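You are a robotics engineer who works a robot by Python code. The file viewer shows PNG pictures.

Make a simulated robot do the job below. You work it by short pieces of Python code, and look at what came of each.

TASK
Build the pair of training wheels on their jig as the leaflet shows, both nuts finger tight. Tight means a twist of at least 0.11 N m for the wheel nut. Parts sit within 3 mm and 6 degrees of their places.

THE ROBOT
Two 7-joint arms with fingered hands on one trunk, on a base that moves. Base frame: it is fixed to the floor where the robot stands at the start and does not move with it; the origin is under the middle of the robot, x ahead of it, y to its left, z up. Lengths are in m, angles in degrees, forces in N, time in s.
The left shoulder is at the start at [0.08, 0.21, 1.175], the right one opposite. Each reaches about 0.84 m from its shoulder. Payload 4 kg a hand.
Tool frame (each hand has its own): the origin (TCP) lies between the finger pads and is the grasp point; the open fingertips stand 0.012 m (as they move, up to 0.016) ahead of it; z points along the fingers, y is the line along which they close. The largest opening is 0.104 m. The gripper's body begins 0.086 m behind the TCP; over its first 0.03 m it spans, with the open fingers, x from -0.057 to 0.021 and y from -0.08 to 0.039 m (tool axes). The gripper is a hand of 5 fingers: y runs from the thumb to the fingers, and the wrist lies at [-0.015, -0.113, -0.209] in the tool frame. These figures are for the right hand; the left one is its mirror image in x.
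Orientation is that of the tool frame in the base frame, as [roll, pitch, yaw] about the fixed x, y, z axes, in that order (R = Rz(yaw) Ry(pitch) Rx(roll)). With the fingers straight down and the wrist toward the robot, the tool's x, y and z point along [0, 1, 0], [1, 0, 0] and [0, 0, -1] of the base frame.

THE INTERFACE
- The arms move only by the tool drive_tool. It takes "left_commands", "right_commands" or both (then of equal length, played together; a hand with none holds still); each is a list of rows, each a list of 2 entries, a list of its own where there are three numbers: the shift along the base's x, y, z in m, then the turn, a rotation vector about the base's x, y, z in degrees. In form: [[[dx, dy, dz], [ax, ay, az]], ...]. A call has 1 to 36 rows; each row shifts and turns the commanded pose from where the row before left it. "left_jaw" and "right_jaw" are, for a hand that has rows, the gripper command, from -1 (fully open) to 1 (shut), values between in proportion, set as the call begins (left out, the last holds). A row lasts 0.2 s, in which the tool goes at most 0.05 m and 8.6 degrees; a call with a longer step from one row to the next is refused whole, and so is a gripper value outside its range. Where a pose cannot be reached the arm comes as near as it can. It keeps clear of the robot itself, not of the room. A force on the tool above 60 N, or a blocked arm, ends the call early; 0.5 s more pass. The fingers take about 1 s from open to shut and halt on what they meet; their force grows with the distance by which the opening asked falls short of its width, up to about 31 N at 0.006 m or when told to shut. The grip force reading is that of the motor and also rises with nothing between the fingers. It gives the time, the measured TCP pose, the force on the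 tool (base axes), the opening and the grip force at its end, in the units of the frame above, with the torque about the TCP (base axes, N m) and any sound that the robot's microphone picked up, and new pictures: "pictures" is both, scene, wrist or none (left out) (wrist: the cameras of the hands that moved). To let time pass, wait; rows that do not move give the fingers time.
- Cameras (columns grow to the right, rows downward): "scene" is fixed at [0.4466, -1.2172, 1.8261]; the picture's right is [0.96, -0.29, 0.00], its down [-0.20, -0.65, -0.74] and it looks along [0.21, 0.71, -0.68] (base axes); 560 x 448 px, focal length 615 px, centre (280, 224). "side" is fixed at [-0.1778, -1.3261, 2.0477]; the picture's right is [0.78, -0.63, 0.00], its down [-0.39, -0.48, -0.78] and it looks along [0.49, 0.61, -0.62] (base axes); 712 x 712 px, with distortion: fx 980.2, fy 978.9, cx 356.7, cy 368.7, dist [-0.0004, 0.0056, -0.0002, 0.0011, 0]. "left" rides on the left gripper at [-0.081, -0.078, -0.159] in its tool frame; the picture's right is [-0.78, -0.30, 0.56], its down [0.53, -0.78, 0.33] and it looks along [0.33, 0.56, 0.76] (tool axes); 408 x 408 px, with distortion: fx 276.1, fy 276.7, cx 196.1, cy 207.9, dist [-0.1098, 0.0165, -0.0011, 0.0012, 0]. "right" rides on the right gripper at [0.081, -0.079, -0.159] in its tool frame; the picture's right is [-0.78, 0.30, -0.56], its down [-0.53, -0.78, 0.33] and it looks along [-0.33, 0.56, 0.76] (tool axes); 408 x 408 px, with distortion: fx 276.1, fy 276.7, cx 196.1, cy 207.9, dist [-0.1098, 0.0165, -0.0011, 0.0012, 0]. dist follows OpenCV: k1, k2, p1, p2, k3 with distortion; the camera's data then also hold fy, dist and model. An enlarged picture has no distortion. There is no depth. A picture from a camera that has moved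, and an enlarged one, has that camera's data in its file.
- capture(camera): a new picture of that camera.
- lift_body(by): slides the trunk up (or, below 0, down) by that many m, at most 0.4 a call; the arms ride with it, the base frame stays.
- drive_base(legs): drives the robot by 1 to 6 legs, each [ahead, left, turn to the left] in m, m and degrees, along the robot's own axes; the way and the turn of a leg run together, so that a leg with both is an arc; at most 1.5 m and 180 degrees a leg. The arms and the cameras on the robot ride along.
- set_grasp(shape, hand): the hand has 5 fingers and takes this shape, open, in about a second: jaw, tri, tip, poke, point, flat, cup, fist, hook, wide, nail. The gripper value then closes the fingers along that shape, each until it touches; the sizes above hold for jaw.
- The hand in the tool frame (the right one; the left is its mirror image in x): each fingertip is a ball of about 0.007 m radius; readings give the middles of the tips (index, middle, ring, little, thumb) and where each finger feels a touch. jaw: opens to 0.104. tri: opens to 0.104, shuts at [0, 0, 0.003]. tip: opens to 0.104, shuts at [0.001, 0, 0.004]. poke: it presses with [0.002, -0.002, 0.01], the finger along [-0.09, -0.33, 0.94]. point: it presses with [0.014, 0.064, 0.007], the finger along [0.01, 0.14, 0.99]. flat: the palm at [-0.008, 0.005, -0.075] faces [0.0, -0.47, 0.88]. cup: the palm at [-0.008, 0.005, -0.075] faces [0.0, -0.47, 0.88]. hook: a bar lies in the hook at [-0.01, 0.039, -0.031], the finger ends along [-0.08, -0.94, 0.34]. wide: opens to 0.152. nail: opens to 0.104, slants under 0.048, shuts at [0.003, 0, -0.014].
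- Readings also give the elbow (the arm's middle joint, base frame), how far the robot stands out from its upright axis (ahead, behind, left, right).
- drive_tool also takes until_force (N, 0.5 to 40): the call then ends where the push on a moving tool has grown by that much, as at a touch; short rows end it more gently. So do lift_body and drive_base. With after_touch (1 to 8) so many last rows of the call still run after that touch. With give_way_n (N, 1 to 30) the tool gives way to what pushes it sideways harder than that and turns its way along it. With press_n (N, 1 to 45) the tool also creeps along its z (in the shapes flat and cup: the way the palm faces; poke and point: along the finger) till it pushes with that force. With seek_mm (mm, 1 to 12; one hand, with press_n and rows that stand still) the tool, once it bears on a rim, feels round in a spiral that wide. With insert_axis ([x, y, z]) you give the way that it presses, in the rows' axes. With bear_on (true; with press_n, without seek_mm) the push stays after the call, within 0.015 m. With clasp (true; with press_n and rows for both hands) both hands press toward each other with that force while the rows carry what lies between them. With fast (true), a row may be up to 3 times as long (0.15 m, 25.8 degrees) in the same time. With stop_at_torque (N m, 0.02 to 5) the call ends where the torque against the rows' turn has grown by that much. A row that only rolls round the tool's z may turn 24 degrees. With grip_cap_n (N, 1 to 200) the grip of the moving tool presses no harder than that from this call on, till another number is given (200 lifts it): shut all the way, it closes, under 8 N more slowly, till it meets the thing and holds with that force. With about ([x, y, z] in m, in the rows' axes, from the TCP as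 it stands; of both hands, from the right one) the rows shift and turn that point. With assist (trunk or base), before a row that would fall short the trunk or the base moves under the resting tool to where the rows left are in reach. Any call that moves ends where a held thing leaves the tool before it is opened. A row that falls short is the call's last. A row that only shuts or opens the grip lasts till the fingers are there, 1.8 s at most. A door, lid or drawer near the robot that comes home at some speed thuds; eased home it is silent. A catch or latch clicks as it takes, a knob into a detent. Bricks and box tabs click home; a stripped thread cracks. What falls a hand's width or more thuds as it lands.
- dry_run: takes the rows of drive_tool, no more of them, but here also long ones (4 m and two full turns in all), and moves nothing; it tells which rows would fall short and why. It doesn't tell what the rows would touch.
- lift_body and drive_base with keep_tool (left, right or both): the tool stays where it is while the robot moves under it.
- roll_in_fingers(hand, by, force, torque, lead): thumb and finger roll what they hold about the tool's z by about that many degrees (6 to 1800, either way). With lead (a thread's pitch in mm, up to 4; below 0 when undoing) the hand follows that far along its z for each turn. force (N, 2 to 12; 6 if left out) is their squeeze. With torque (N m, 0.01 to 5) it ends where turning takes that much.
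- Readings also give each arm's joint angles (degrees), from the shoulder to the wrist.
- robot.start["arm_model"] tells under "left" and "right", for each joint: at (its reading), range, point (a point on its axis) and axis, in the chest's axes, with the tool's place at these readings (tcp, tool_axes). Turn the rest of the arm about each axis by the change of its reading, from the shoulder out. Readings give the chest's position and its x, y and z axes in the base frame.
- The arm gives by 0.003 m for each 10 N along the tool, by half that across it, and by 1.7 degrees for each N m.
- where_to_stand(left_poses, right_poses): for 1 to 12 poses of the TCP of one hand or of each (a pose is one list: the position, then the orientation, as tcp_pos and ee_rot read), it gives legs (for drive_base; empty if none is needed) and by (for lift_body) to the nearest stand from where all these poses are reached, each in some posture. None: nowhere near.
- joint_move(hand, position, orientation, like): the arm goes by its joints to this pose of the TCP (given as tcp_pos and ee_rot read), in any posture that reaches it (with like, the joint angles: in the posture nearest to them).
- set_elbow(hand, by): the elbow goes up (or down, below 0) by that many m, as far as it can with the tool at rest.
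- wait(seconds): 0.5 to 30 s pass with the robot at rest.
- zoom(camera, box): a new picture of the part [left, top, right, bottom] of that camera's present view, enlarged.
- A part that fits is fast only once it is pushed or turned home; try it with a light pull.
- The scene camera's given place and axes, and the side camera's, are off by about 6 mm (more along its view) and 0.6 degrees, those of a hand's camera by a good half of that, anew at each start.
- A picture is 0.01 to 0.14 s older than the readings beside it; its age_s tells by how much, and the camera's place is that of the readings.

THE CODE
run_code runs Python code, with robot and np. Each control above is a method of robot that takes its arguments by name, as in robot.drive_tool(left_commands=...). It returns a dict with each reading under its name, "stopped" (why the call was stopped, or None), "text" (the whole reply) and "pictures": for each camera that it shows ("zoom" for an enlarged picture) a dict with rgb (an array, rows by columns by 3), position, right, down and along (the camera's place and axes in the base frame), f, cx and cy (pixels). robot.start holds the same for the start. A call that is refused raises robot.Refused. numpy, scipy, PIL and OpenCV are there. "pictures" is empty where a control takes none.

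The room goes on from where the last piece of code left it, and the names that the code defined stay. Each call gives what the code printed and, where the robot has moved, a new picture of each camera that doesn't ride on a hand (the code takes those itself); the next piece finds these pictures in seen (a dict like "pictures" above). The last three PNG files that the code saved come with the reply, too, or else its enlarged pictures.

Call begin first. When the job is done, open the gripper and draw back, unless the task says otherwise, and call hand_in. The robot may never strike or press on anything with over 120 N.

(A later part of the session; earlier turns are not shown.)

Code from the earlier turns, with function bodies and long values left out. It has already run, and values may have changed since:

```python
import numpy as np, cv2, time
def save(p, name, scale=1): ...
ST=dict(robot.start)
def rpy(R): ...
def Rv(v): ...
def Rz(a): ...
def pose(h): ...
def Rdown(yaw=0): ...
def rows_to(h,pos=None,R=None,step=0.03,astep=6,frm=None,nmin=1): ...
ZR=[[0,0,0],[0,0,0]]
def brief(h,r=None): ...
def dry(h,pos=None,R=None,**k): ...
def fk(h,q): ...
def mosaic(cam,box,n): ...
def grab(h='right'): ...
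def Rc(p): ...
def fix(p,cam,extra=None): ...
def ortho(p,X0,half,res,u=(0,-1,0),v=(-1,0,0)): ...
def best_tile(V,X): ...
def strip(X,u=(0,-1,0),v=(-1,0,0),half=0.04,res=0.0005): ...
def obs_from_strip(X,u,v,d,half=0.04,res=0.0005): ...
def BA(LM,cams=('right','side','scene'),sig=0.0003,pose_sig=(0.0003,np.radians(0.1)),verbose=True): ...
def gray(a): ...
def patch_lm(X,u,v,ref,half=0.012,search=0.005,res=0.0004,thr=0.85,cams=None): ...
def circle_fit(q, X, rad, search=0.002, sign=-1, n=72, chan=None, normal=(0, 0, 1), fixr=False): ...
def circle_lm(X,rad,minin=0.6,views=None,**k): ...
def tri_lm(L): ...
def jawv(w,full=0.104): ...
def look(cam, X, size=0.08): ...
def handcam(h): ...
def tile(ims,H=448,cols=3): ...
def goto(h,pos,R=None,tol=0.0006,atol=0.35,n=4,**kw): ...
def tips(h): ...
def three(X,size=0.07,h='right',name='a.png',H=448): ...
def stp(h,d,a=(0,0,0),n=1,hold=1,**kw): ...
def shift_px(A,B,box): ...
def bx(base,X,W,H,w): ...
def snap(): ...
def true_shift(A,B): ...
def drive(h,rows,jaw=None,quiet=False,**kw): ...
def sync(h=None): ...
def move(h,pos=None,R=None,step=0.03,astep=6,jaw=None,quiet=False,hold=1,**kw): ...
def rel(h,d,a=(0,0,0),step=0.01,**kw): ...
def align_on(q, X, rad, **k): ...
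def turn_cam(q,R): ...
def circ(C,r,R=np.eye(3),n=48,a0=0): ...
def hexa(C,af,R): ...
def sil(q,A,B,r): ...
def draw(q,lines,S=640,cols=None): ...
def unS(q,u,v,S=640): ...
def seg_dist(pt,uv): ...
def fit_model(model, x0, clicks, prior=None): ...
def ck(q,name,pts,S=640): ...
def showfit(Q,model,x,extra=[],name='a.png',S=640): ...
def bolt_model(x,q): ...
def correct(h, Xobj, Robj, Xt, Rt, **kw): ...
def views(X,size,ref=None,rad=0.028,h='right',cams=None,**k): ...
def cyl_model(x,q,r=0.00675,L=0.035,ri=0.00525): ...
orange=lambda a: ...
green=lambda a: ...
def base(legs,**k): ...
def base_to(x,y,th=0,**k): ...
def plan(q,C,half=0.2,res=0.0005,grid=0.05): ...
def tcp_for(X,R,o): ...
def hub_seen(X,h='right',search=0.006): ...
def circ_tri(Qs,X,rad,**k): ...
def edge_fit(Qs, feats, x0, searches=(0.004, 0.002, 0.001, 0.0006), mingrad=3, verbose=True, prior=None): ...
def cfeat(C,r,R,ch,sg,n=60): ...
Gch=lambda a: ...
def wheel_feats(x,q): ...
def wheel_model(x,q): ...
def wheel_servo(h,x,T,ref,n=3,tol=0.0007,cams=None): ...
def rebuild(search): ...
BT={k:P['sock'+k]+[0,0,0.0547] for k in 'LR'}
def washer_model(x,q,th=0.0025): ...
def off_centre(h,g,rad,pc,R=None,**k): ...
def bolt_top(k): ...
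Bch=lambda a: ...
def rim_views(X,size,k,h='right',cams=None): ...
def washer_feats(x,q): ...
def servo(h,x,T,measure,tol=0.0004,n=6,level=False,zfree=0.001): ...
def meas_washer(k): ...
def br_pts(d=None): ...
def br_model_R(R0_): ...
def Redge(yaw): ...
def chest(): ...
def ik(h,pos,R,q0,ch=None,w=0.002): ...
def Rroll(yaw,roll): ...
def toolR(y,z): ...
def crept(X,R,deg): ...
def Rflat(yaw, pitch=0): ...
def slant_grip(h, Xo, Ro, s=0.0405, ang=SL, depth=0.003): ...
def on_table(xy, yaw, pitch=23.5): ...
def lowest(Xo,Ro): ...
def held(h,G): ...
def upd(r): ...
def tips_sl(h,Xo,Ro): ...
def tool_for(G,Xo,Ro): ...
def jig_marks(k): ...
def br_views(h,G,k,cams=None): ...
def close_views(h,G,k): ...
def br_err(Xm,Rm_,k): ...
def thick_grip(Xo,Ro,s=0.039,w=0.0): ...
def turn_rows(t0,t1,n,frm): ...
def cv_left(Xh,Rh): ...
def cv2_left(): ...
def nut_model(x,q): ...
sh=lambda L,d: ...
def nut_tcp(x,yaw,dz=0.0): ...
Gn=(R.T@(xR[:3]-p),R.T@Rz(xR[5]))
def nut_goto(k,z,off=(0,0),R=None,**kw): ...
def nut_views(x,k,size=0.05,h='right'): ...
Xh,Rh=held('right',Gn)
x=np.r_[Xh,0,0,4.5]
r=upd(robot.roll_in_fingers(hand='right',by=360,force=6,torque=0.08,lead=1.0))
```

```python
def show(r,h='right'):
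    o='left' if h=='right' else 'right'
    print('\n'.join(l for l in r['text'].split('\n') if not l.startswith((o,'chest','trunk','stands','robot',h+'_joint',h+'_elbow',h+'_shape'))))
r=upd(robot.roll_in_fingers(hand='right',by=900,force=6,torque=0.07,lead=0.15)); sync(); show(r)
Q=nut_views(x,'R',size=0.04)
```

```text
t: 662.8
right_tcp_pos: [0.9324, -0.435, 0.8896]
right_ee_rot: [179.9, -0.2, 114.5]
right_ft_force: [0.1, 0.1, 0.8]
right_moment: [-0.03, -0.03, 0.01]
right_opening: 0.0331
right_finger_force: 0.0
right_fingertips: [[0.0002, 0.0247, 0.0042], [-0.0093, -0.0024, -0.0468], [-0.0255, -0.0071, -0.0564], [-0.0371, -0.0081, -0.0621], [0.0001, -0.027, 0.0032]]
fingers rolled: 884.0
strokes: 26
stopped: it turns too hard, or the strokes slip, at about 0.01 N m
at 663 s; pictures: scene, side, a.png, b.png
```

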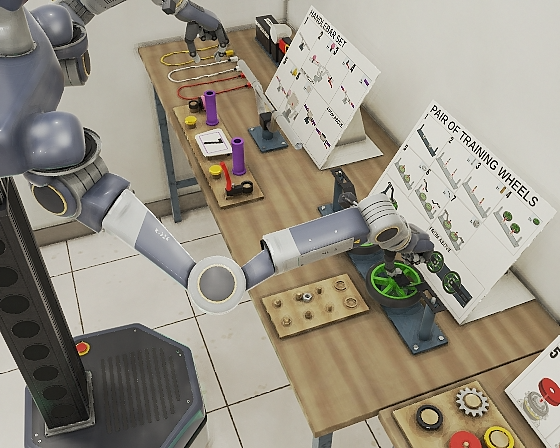

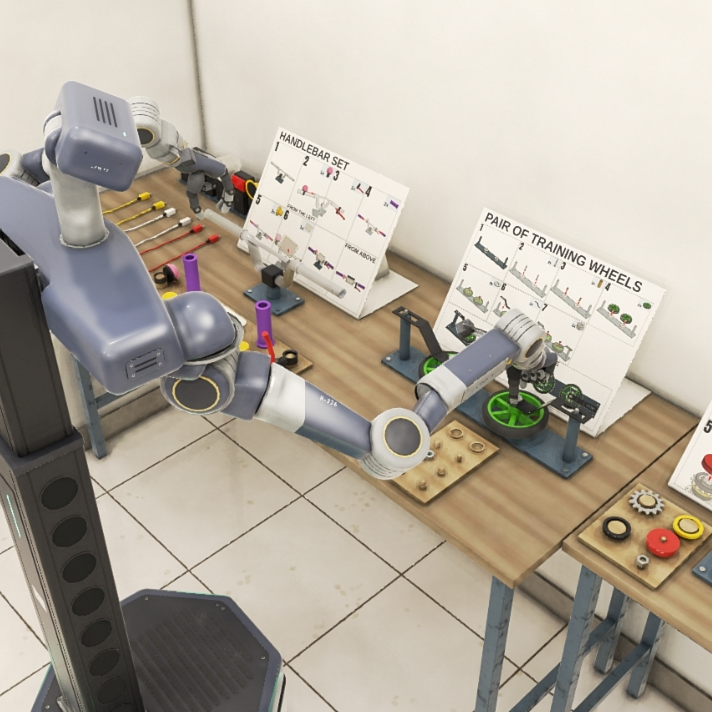

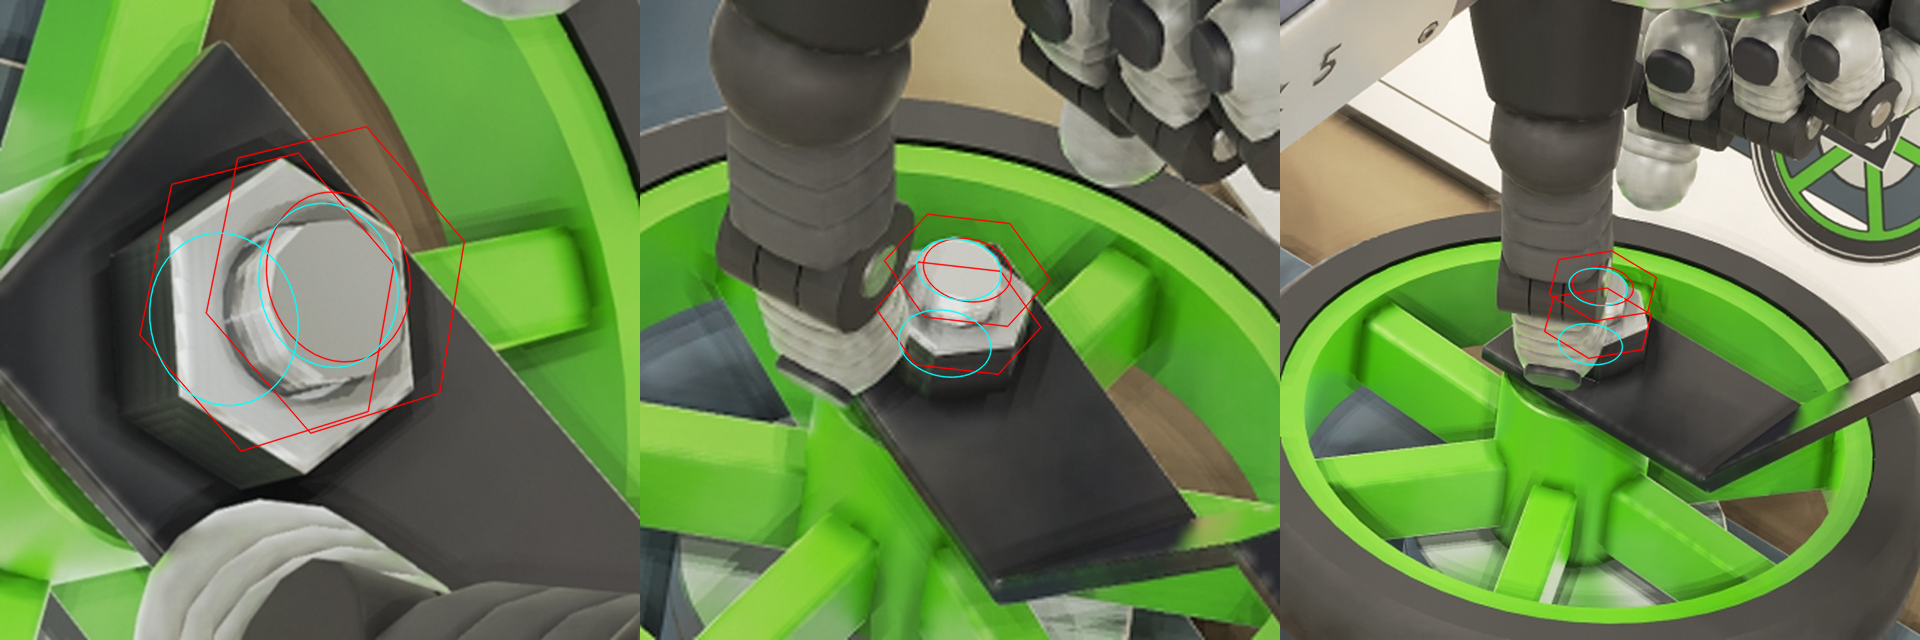

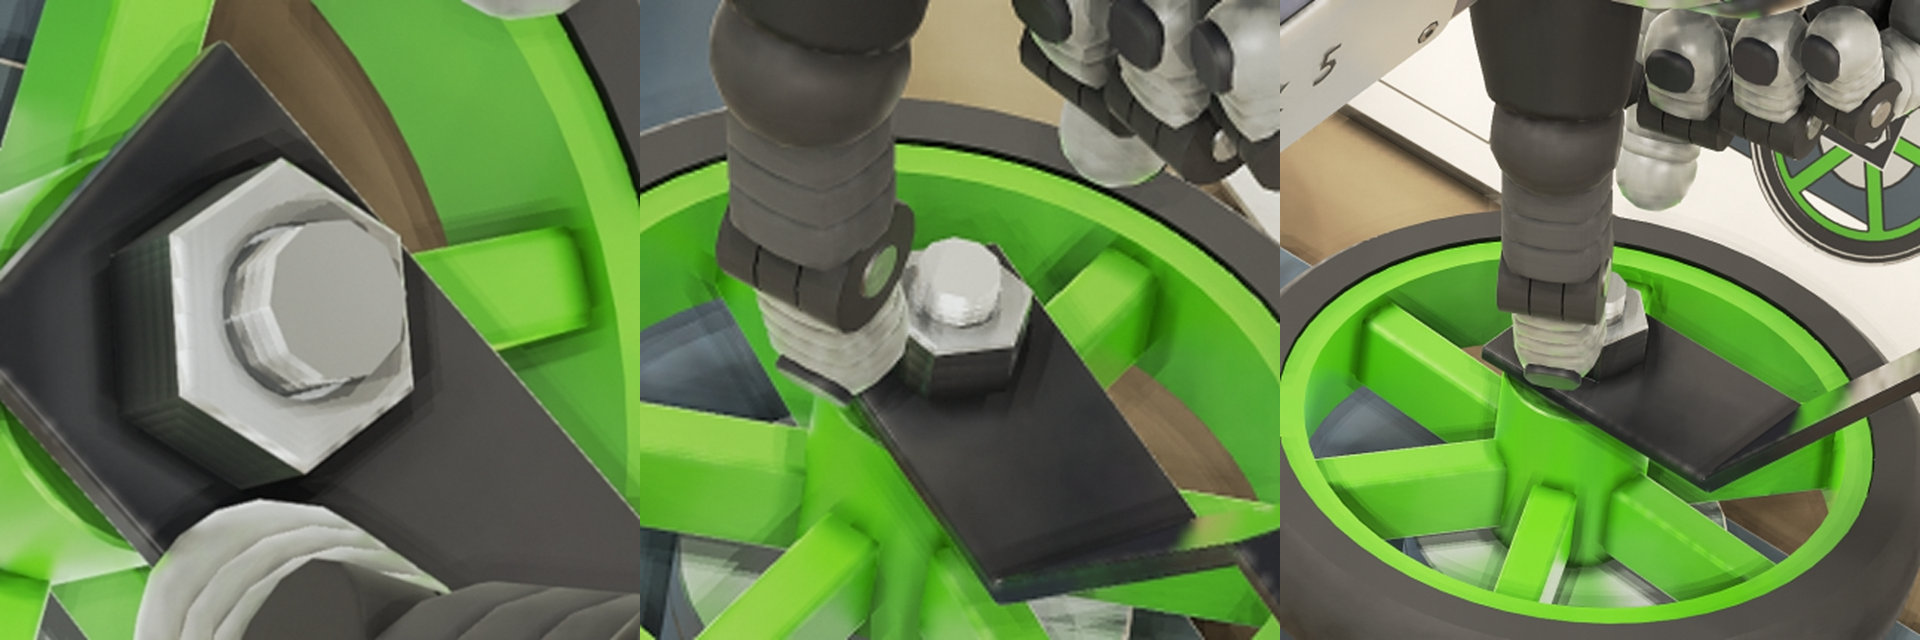

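```python
cl=ck(Q[0],'top*',[(282,157),(402,237),(413,388),(305,474),(179,394),(168,235)])+ck(Q[1],'top*',sh([(1033,289),(1016,349),(935,356)],640))+ck(Q[2],'top*',sh([(1648,313),(1646,330)][1:],1280))
xn=fit_model(nut_model,np.r_[0.9297,-0.4368,0.8768,0,0,25,17],cl,prior=lambda y:np.r_[y[3:5]*10,(y[6]-17)*3]); print(xn)
cl=ck(Q[0],'top*',[(282,157),(402,237),(413,388),(305,474),(179,394),(168,235)])
print(fit_model(nut_model,xn,cl,prior=lambda y:np.r_[y[3:5]*10,(y[6]-17)*3,(y[2]-xn[2])*3000]))
Q2=nut_views(xn,'R',size=0.04)
print(ST.get("right joints allow a turn about the tool's z of"))
```

```text
rms mm 0.213 max 0.69
[ 0.9292 -0.4376  0.8772  0.0001 -0.0001 21.8909 16.9856]
rms mm 0.071 max 0.14
[ 0.9292 -0.4376  0.8772 -0.0001 -0.     21.6199 16.9848]
[100.0, -60.0]
at 663 s; pictures: a.png, b.png
```

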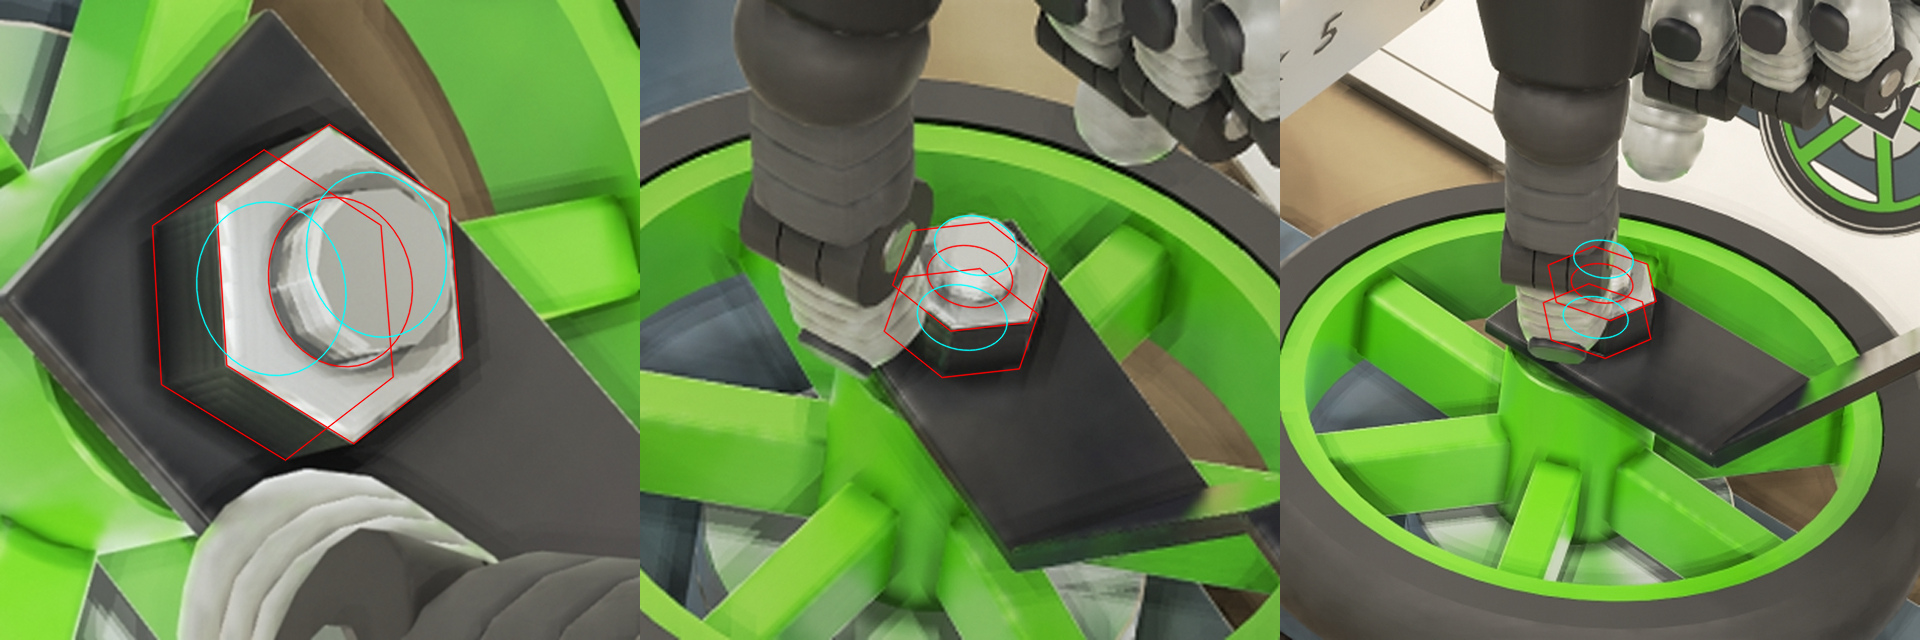

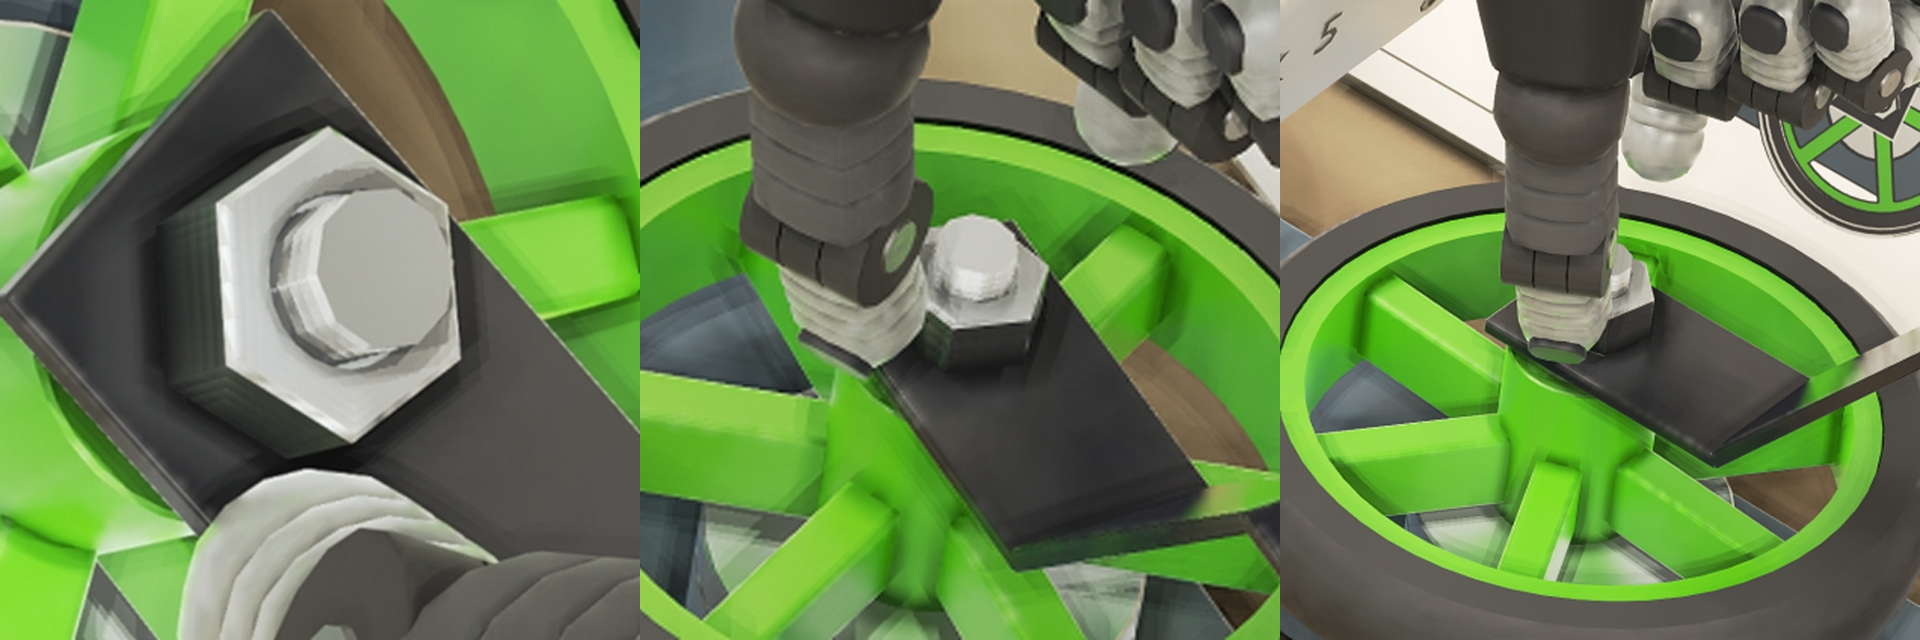

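```python
AX={'R':np.array([0.9297,-0.4370,0.8772])}
pk,Rk=nut_tcp(AX['R'],22.0,dz=0.003)
move('right',pk+[0,0,0.008],Rk,step=0.005,jaw=jawv(0.023),hold=3)
move('right',pk+[0,0,0.001],Rk,step=0.003,hold=1)
r=drive('right',[[[0,0,-0.0005],[0,0,0]]]*8,until_force=2.0)
r=upd(robot.wait(seconds=0.6)); print(r.get('right_mean force'),r['right_tcp_pos'],ST['right_touch'],tips('right')[[0,4]]-AX['R'])
Q2=nut_views(xn,'R',size=0.045)
```

```text
[right] t=664.0 pos=[ 0.9335 -0.4375  0.8899] rot=[-179.7, 0.0, 111.9] F=[-0.3, -0.2, 0.2] M=[0.01, 0.01, 0.03] open=0.0232 grip=0.0 stopped=None
[right] t=664.9 pos=[ 0.931  -0.4367  0.8814] rot=[-179.7, 0.0, 111.9] F=[-0.7, 1.3, 0.1] M=[0.0, 0.0, 0.0] open=0.0233 grip=0.0 stopped=None
[right] t=666.9 pos=[ 0.9327 -0.4374  0.8753] rot=[-179.7, 0.0, 111.9] F=[0.5, -0.2, 0.6] M=[0.01, -0.02, 0.03] open=0.0233 grip=0.1 stopped=None
[0.2, 0.2, 0.02] [0.9327, -0.4375, 0.8754] None [[ 0.0203  0.0069 -0.0057]
 [-0.0153 -0.0082 -0.0049]]
at 668 s; pictures: scene, side, a.png, b.png
```

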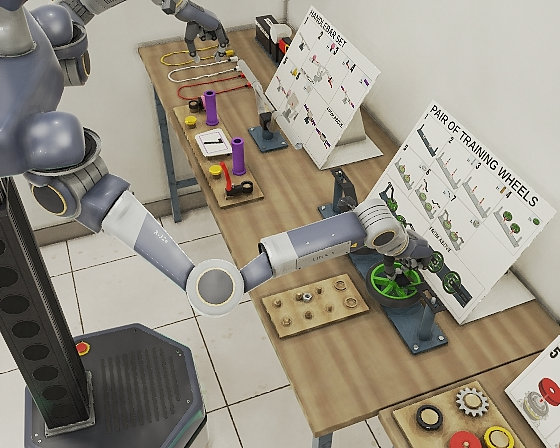

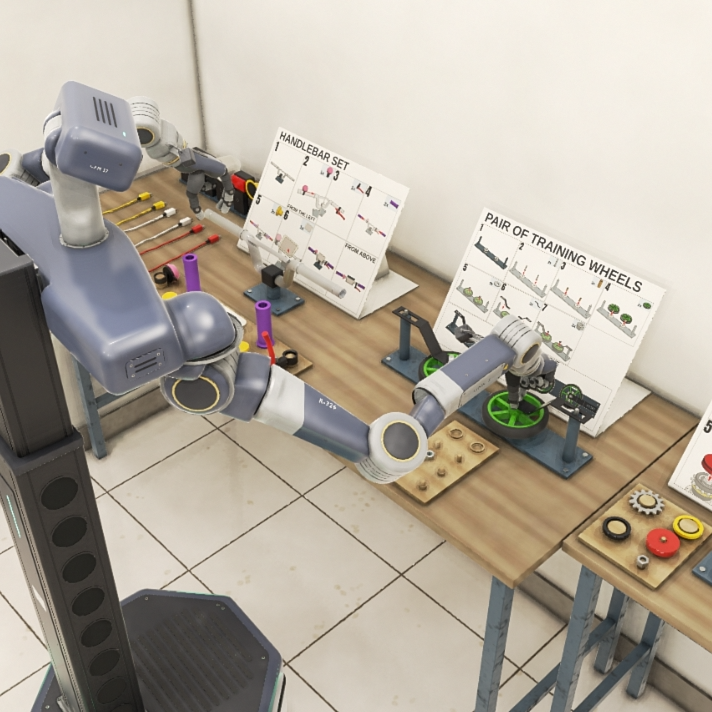

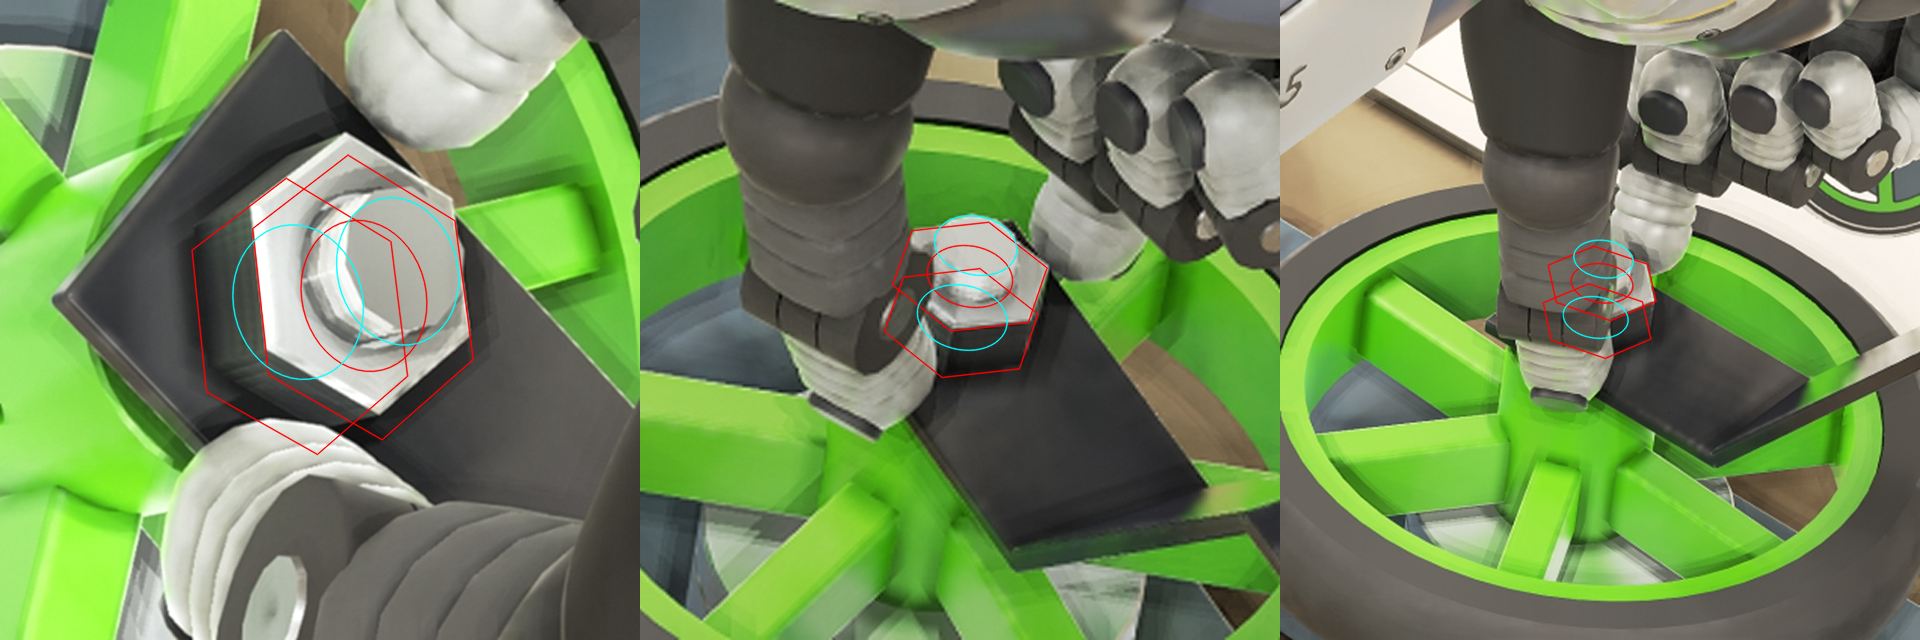

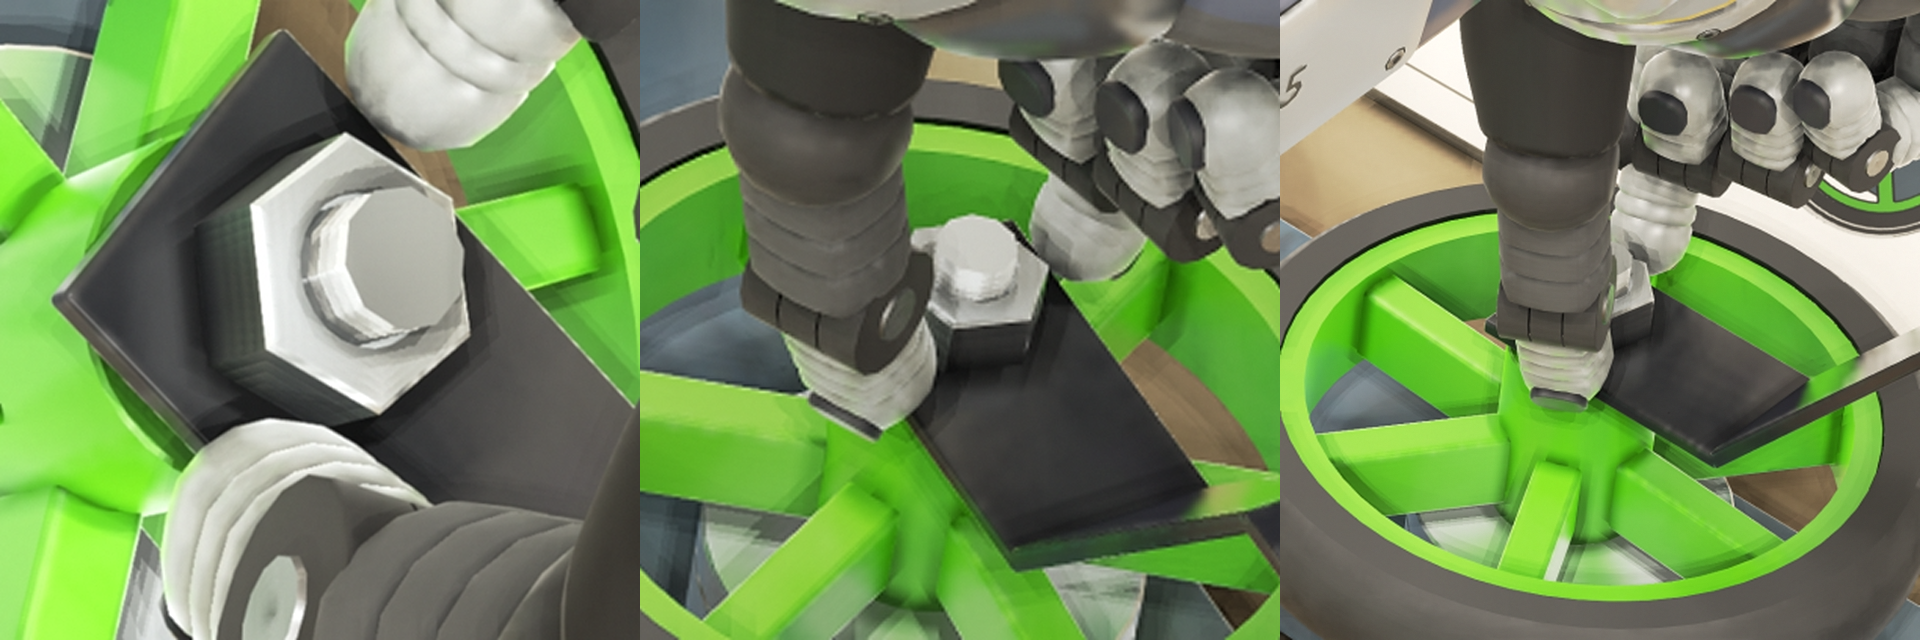

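```python
drive('right',[[[-0.0003,0.0002,0.00125],[0,0,0]]]*2+[ZR])
drive('right',[ZR],jaw=1,grip_cap_n=20)
r=upd(robot.wait(seconds=0.6)); print(r.get('right_mean force'),r['right_tcp_pos'],r['right_moment'],ST['right_touch'],tips('right')[[0,4]]-AX['R'])
Q2=nut_views(xn,'R',size=0.045)
```

```text
[right] t=668.2 pos=[ 0.9294 -0.4365  0.8785] rot=[-179.6, 0.0, 112.0] F=[-0.2, 0.0, 0.1] M=[0.02, -0.01, -0.03] open=0.0233 grip=0.1 stopped=None
[right] t=669.5 pos=[ 0.9316 -0.4368  0.8843] rot=[-180.0, 0.2, 111.9] F=[1.8, -1.6, 5.7] M=[0.05, -0.02, -0.02] open=0.0111 grip=19.4 stopped=None
[1.45, -0.75, 6.72] [0.932, -0.4366, 0.8843] [-0.01, -0.03, -0.03] [[-0.001, 0.0066, 0.0097], None, None, None, [-0.0032, -0.0089, 0.0082]] [[ 0.0073  0.0055  0.0052]
 [-0.005  -0.0027  0.0064]]
at 670 s; pictures: scene, side, a.png, b.png
```

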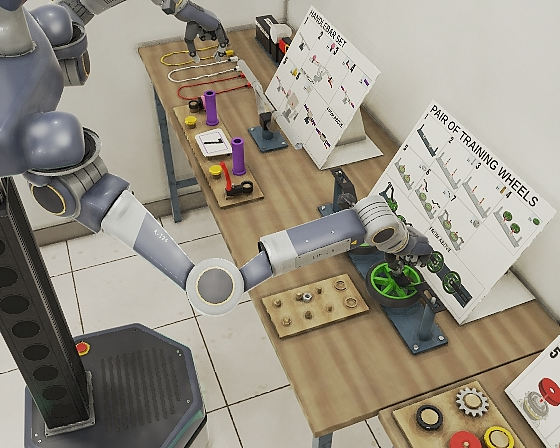

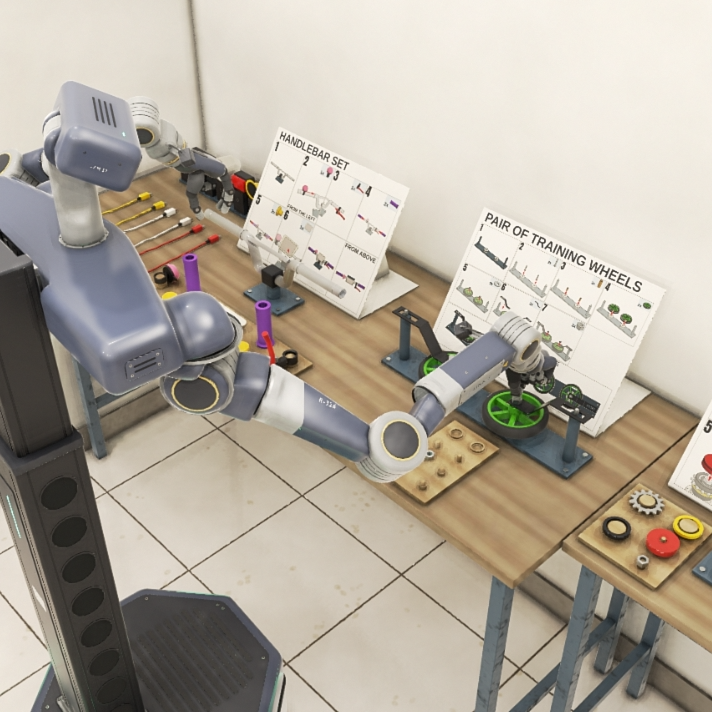

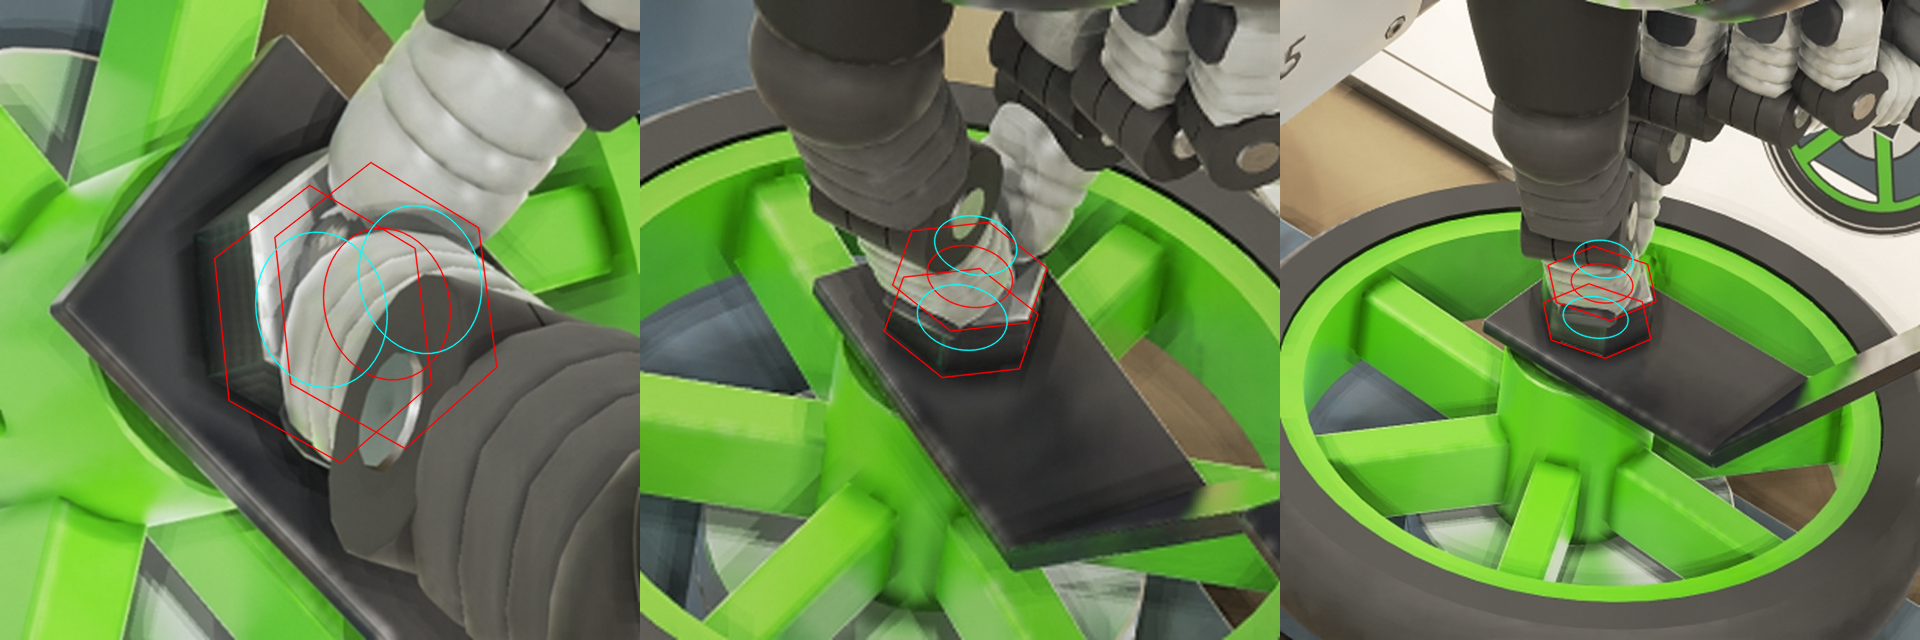

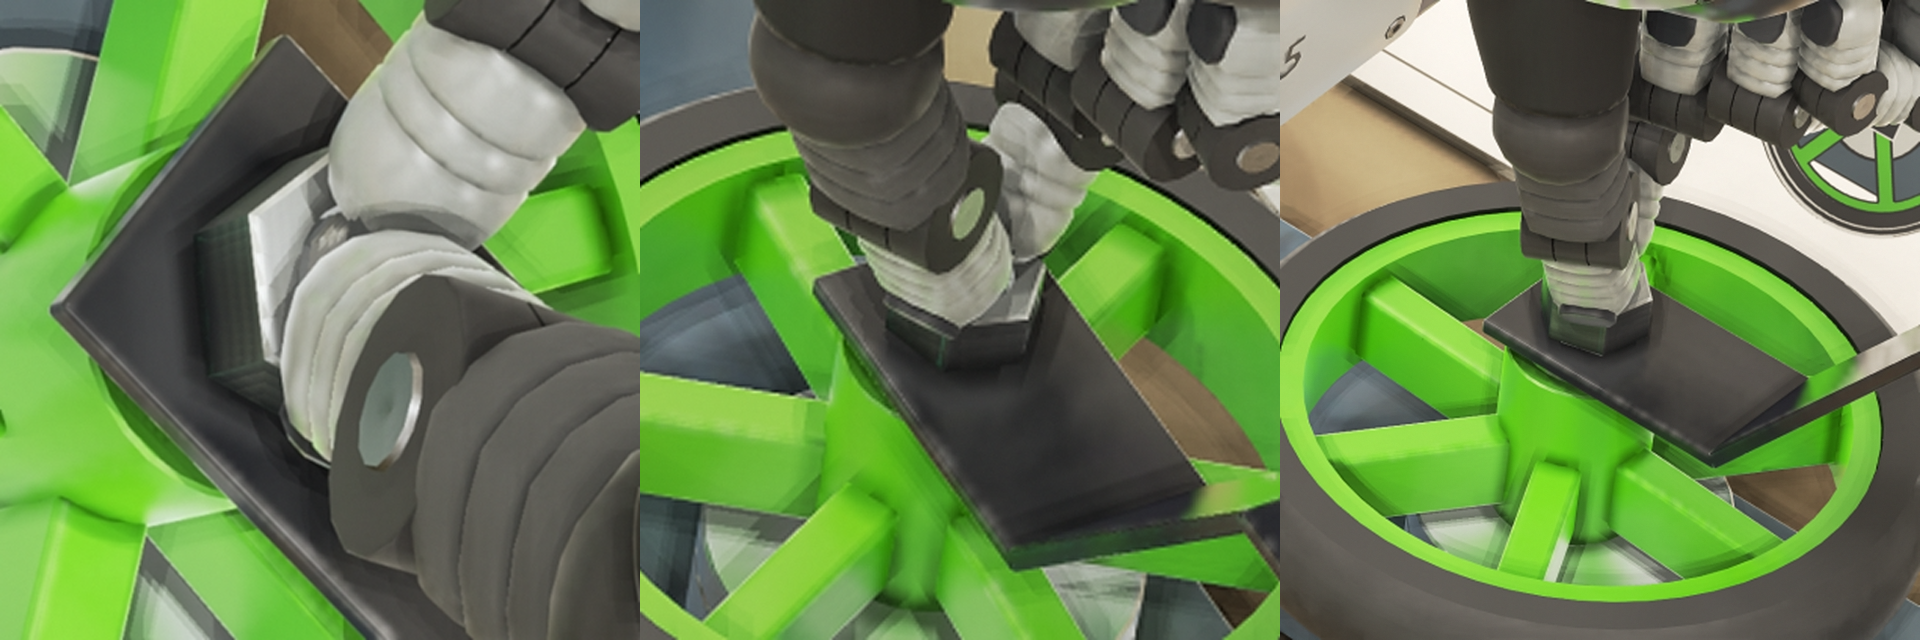

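```python
drive('right',[[[0,0,0.003],[0,0,0]]]*3+[ZR],jaw=jawv(0.03)); sync()
move('right',pk+[0,0,0.035],Rk,step=0.01)
upd(robot.set_grasp(shape='nail',hand='right')); sync()
drive('right',[ZR]*4,jaw=jawv(0.027),grip_cap_n=6); print(ST['right_fingertips'])
p,R=pose('right')
Q=[look(c,p+[0,0,-0.005],0.09) for c in('right','scene','side')]
save(np.hstack([draw(q,[]) for q in Q]),'a.png')
```

```text
[right] t=671.4 pos=[ 0.9311 -0.4383  0.8882] rot=[-179.6, 0.2, 111.8] F=[0.2, -0.2, -0.4] M=[0.0, -0.02, 0.01] open=0.0334 grip=0.0 stopped=None
[right] t=672.4 pos=[ 0.9305 -0.437   0.9154] rot=[179.6, 0.0, 112.4] F=[-0.2, -0.2, -0.5] M=[-0.01, 0.02, -0.02] open=0.0327 grip=0.1 stopped=None
[right] t=675.8 pos=[ 0.9306 -0.437   0.9151] rot=[179.6, 0.0, 112.4] F=[0.2, -0.7, 0.4] M=[-0.01, 0.0, -0.02] open=0.0273 grip=0.1 stopped=None
[[0.0021, 0.0216, -0.0139], [-0.0086, -0.0031, -0.0479], [-0.0247, -0.0075, -0.055], [-0.0355, -0.008, -0.0612], [0.0018, -0.0223, -0.0152]]
at 676 s; pictures: scene, side, a.png
```

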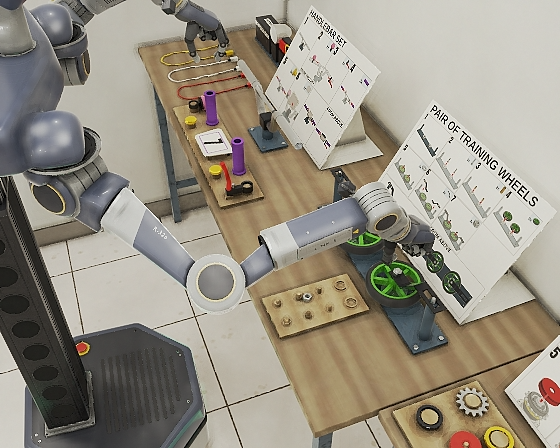

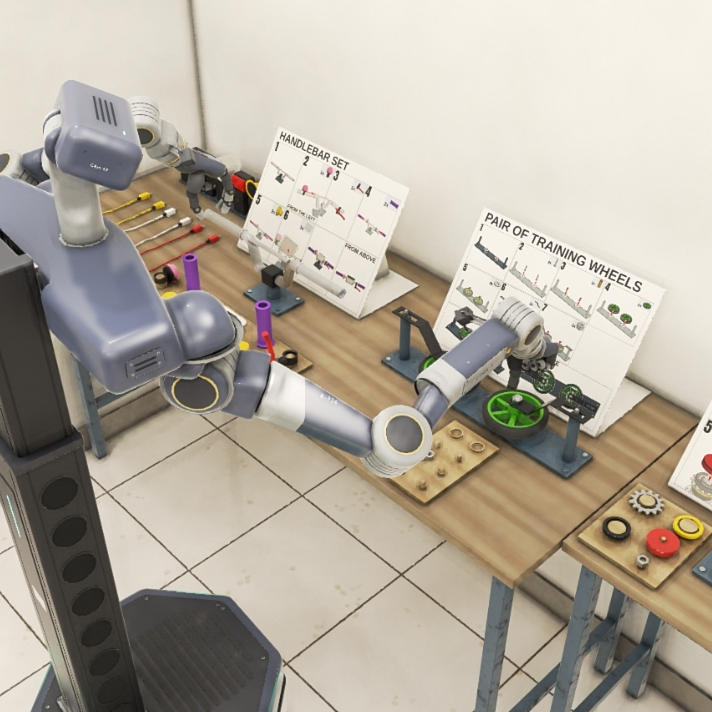

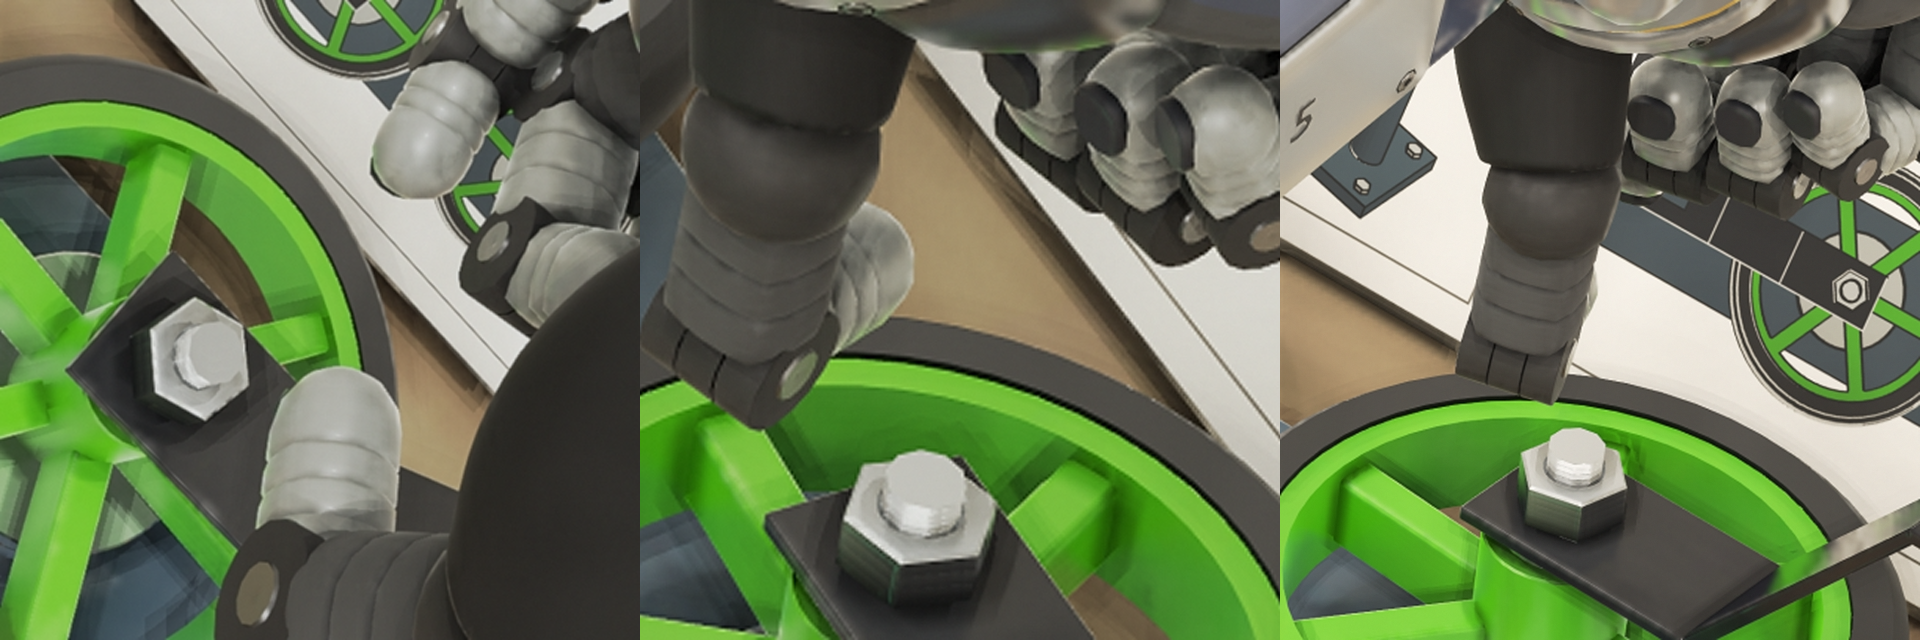

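```python
def nail_tcp(X,yaw,zt):
    R=Rdown(yaw); return np.array([X[0],X[1],zt])-R@np.array([0.002,-0.001,-0.0145]),R
pk,Rk=nail_tcp(AX['R'],22.0,0.8795)
move('right',pk+[0,0,0.015],Rk,step=0.01,jaw=jawv(0.022),hold=2)
move('right',pk,Rk,step=0.003,hold=0,until_force=2.5)
print(ST['right_fingertips'],tips('right')[[0,4]]-AX['R'])
r=drive('right',[[[0,0,-0.0006],[0,0,0]]]*9,until_force=2.0)
r=upd(robot.wait(seconds=0.6)); print(r.get('right_mean force'),r['right_tcp_pos'],ST['right_touch'],tips('right')[[0,4]]-AX['R'])
Q2=nut_views(xn,'R',size=0.06)
```

```text
[right] t=677.3 pos=[ 0.9319 -0.4364  0.8795] rot=[-179.9, -0.3, 111.9] F=[-0.2, -0.1, 0.2] M=[0.02, 0.0, 0.02] open=0.0217 grip=0.0 stopped=None
[right] t=678.8 pos=[ 0.9337 -0.4368  0.8655] rot=[-179.9, -0.3, 111.9] F=[0.0, -0.5, 0.2] M=[0.01, -0.01, 0.02] open=0.0217 grip=0.0 stopped=None
[[0.0038, 0.0185, -0.0136], [-0.0083, -0.0042, -0.0468], [-0.0247, -0.0075, -0.055], [-0.0374, -0.0077, -0.0617], [0.0022, -0.0185, -0.0146]] [[ 0.0198  0.0106  0.0019]
 [-0.0139 -0.0047  0.0029]]
[right] t=680.8 pos=[ 0.9318 -0.4385  0.8601] rot=[-179.9, -0.3, 111.9] F=[-0.1, -0.3, 1.1] M=[0.02, 0.0, 0.0] open=0.0217 grip=0.0 stopped=None
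[0.1, -0.37, 1.23] [0.9318, -0.4384, 0.86] [[0.0058, 0.0141, -0.006], None, None, None, None] [[ 0.0183  0.0077 -0.0044]
 [-0.0158 -0.0063 -0.0026]]
at 681 s; pictures: scene, side, a.png, b.png
```

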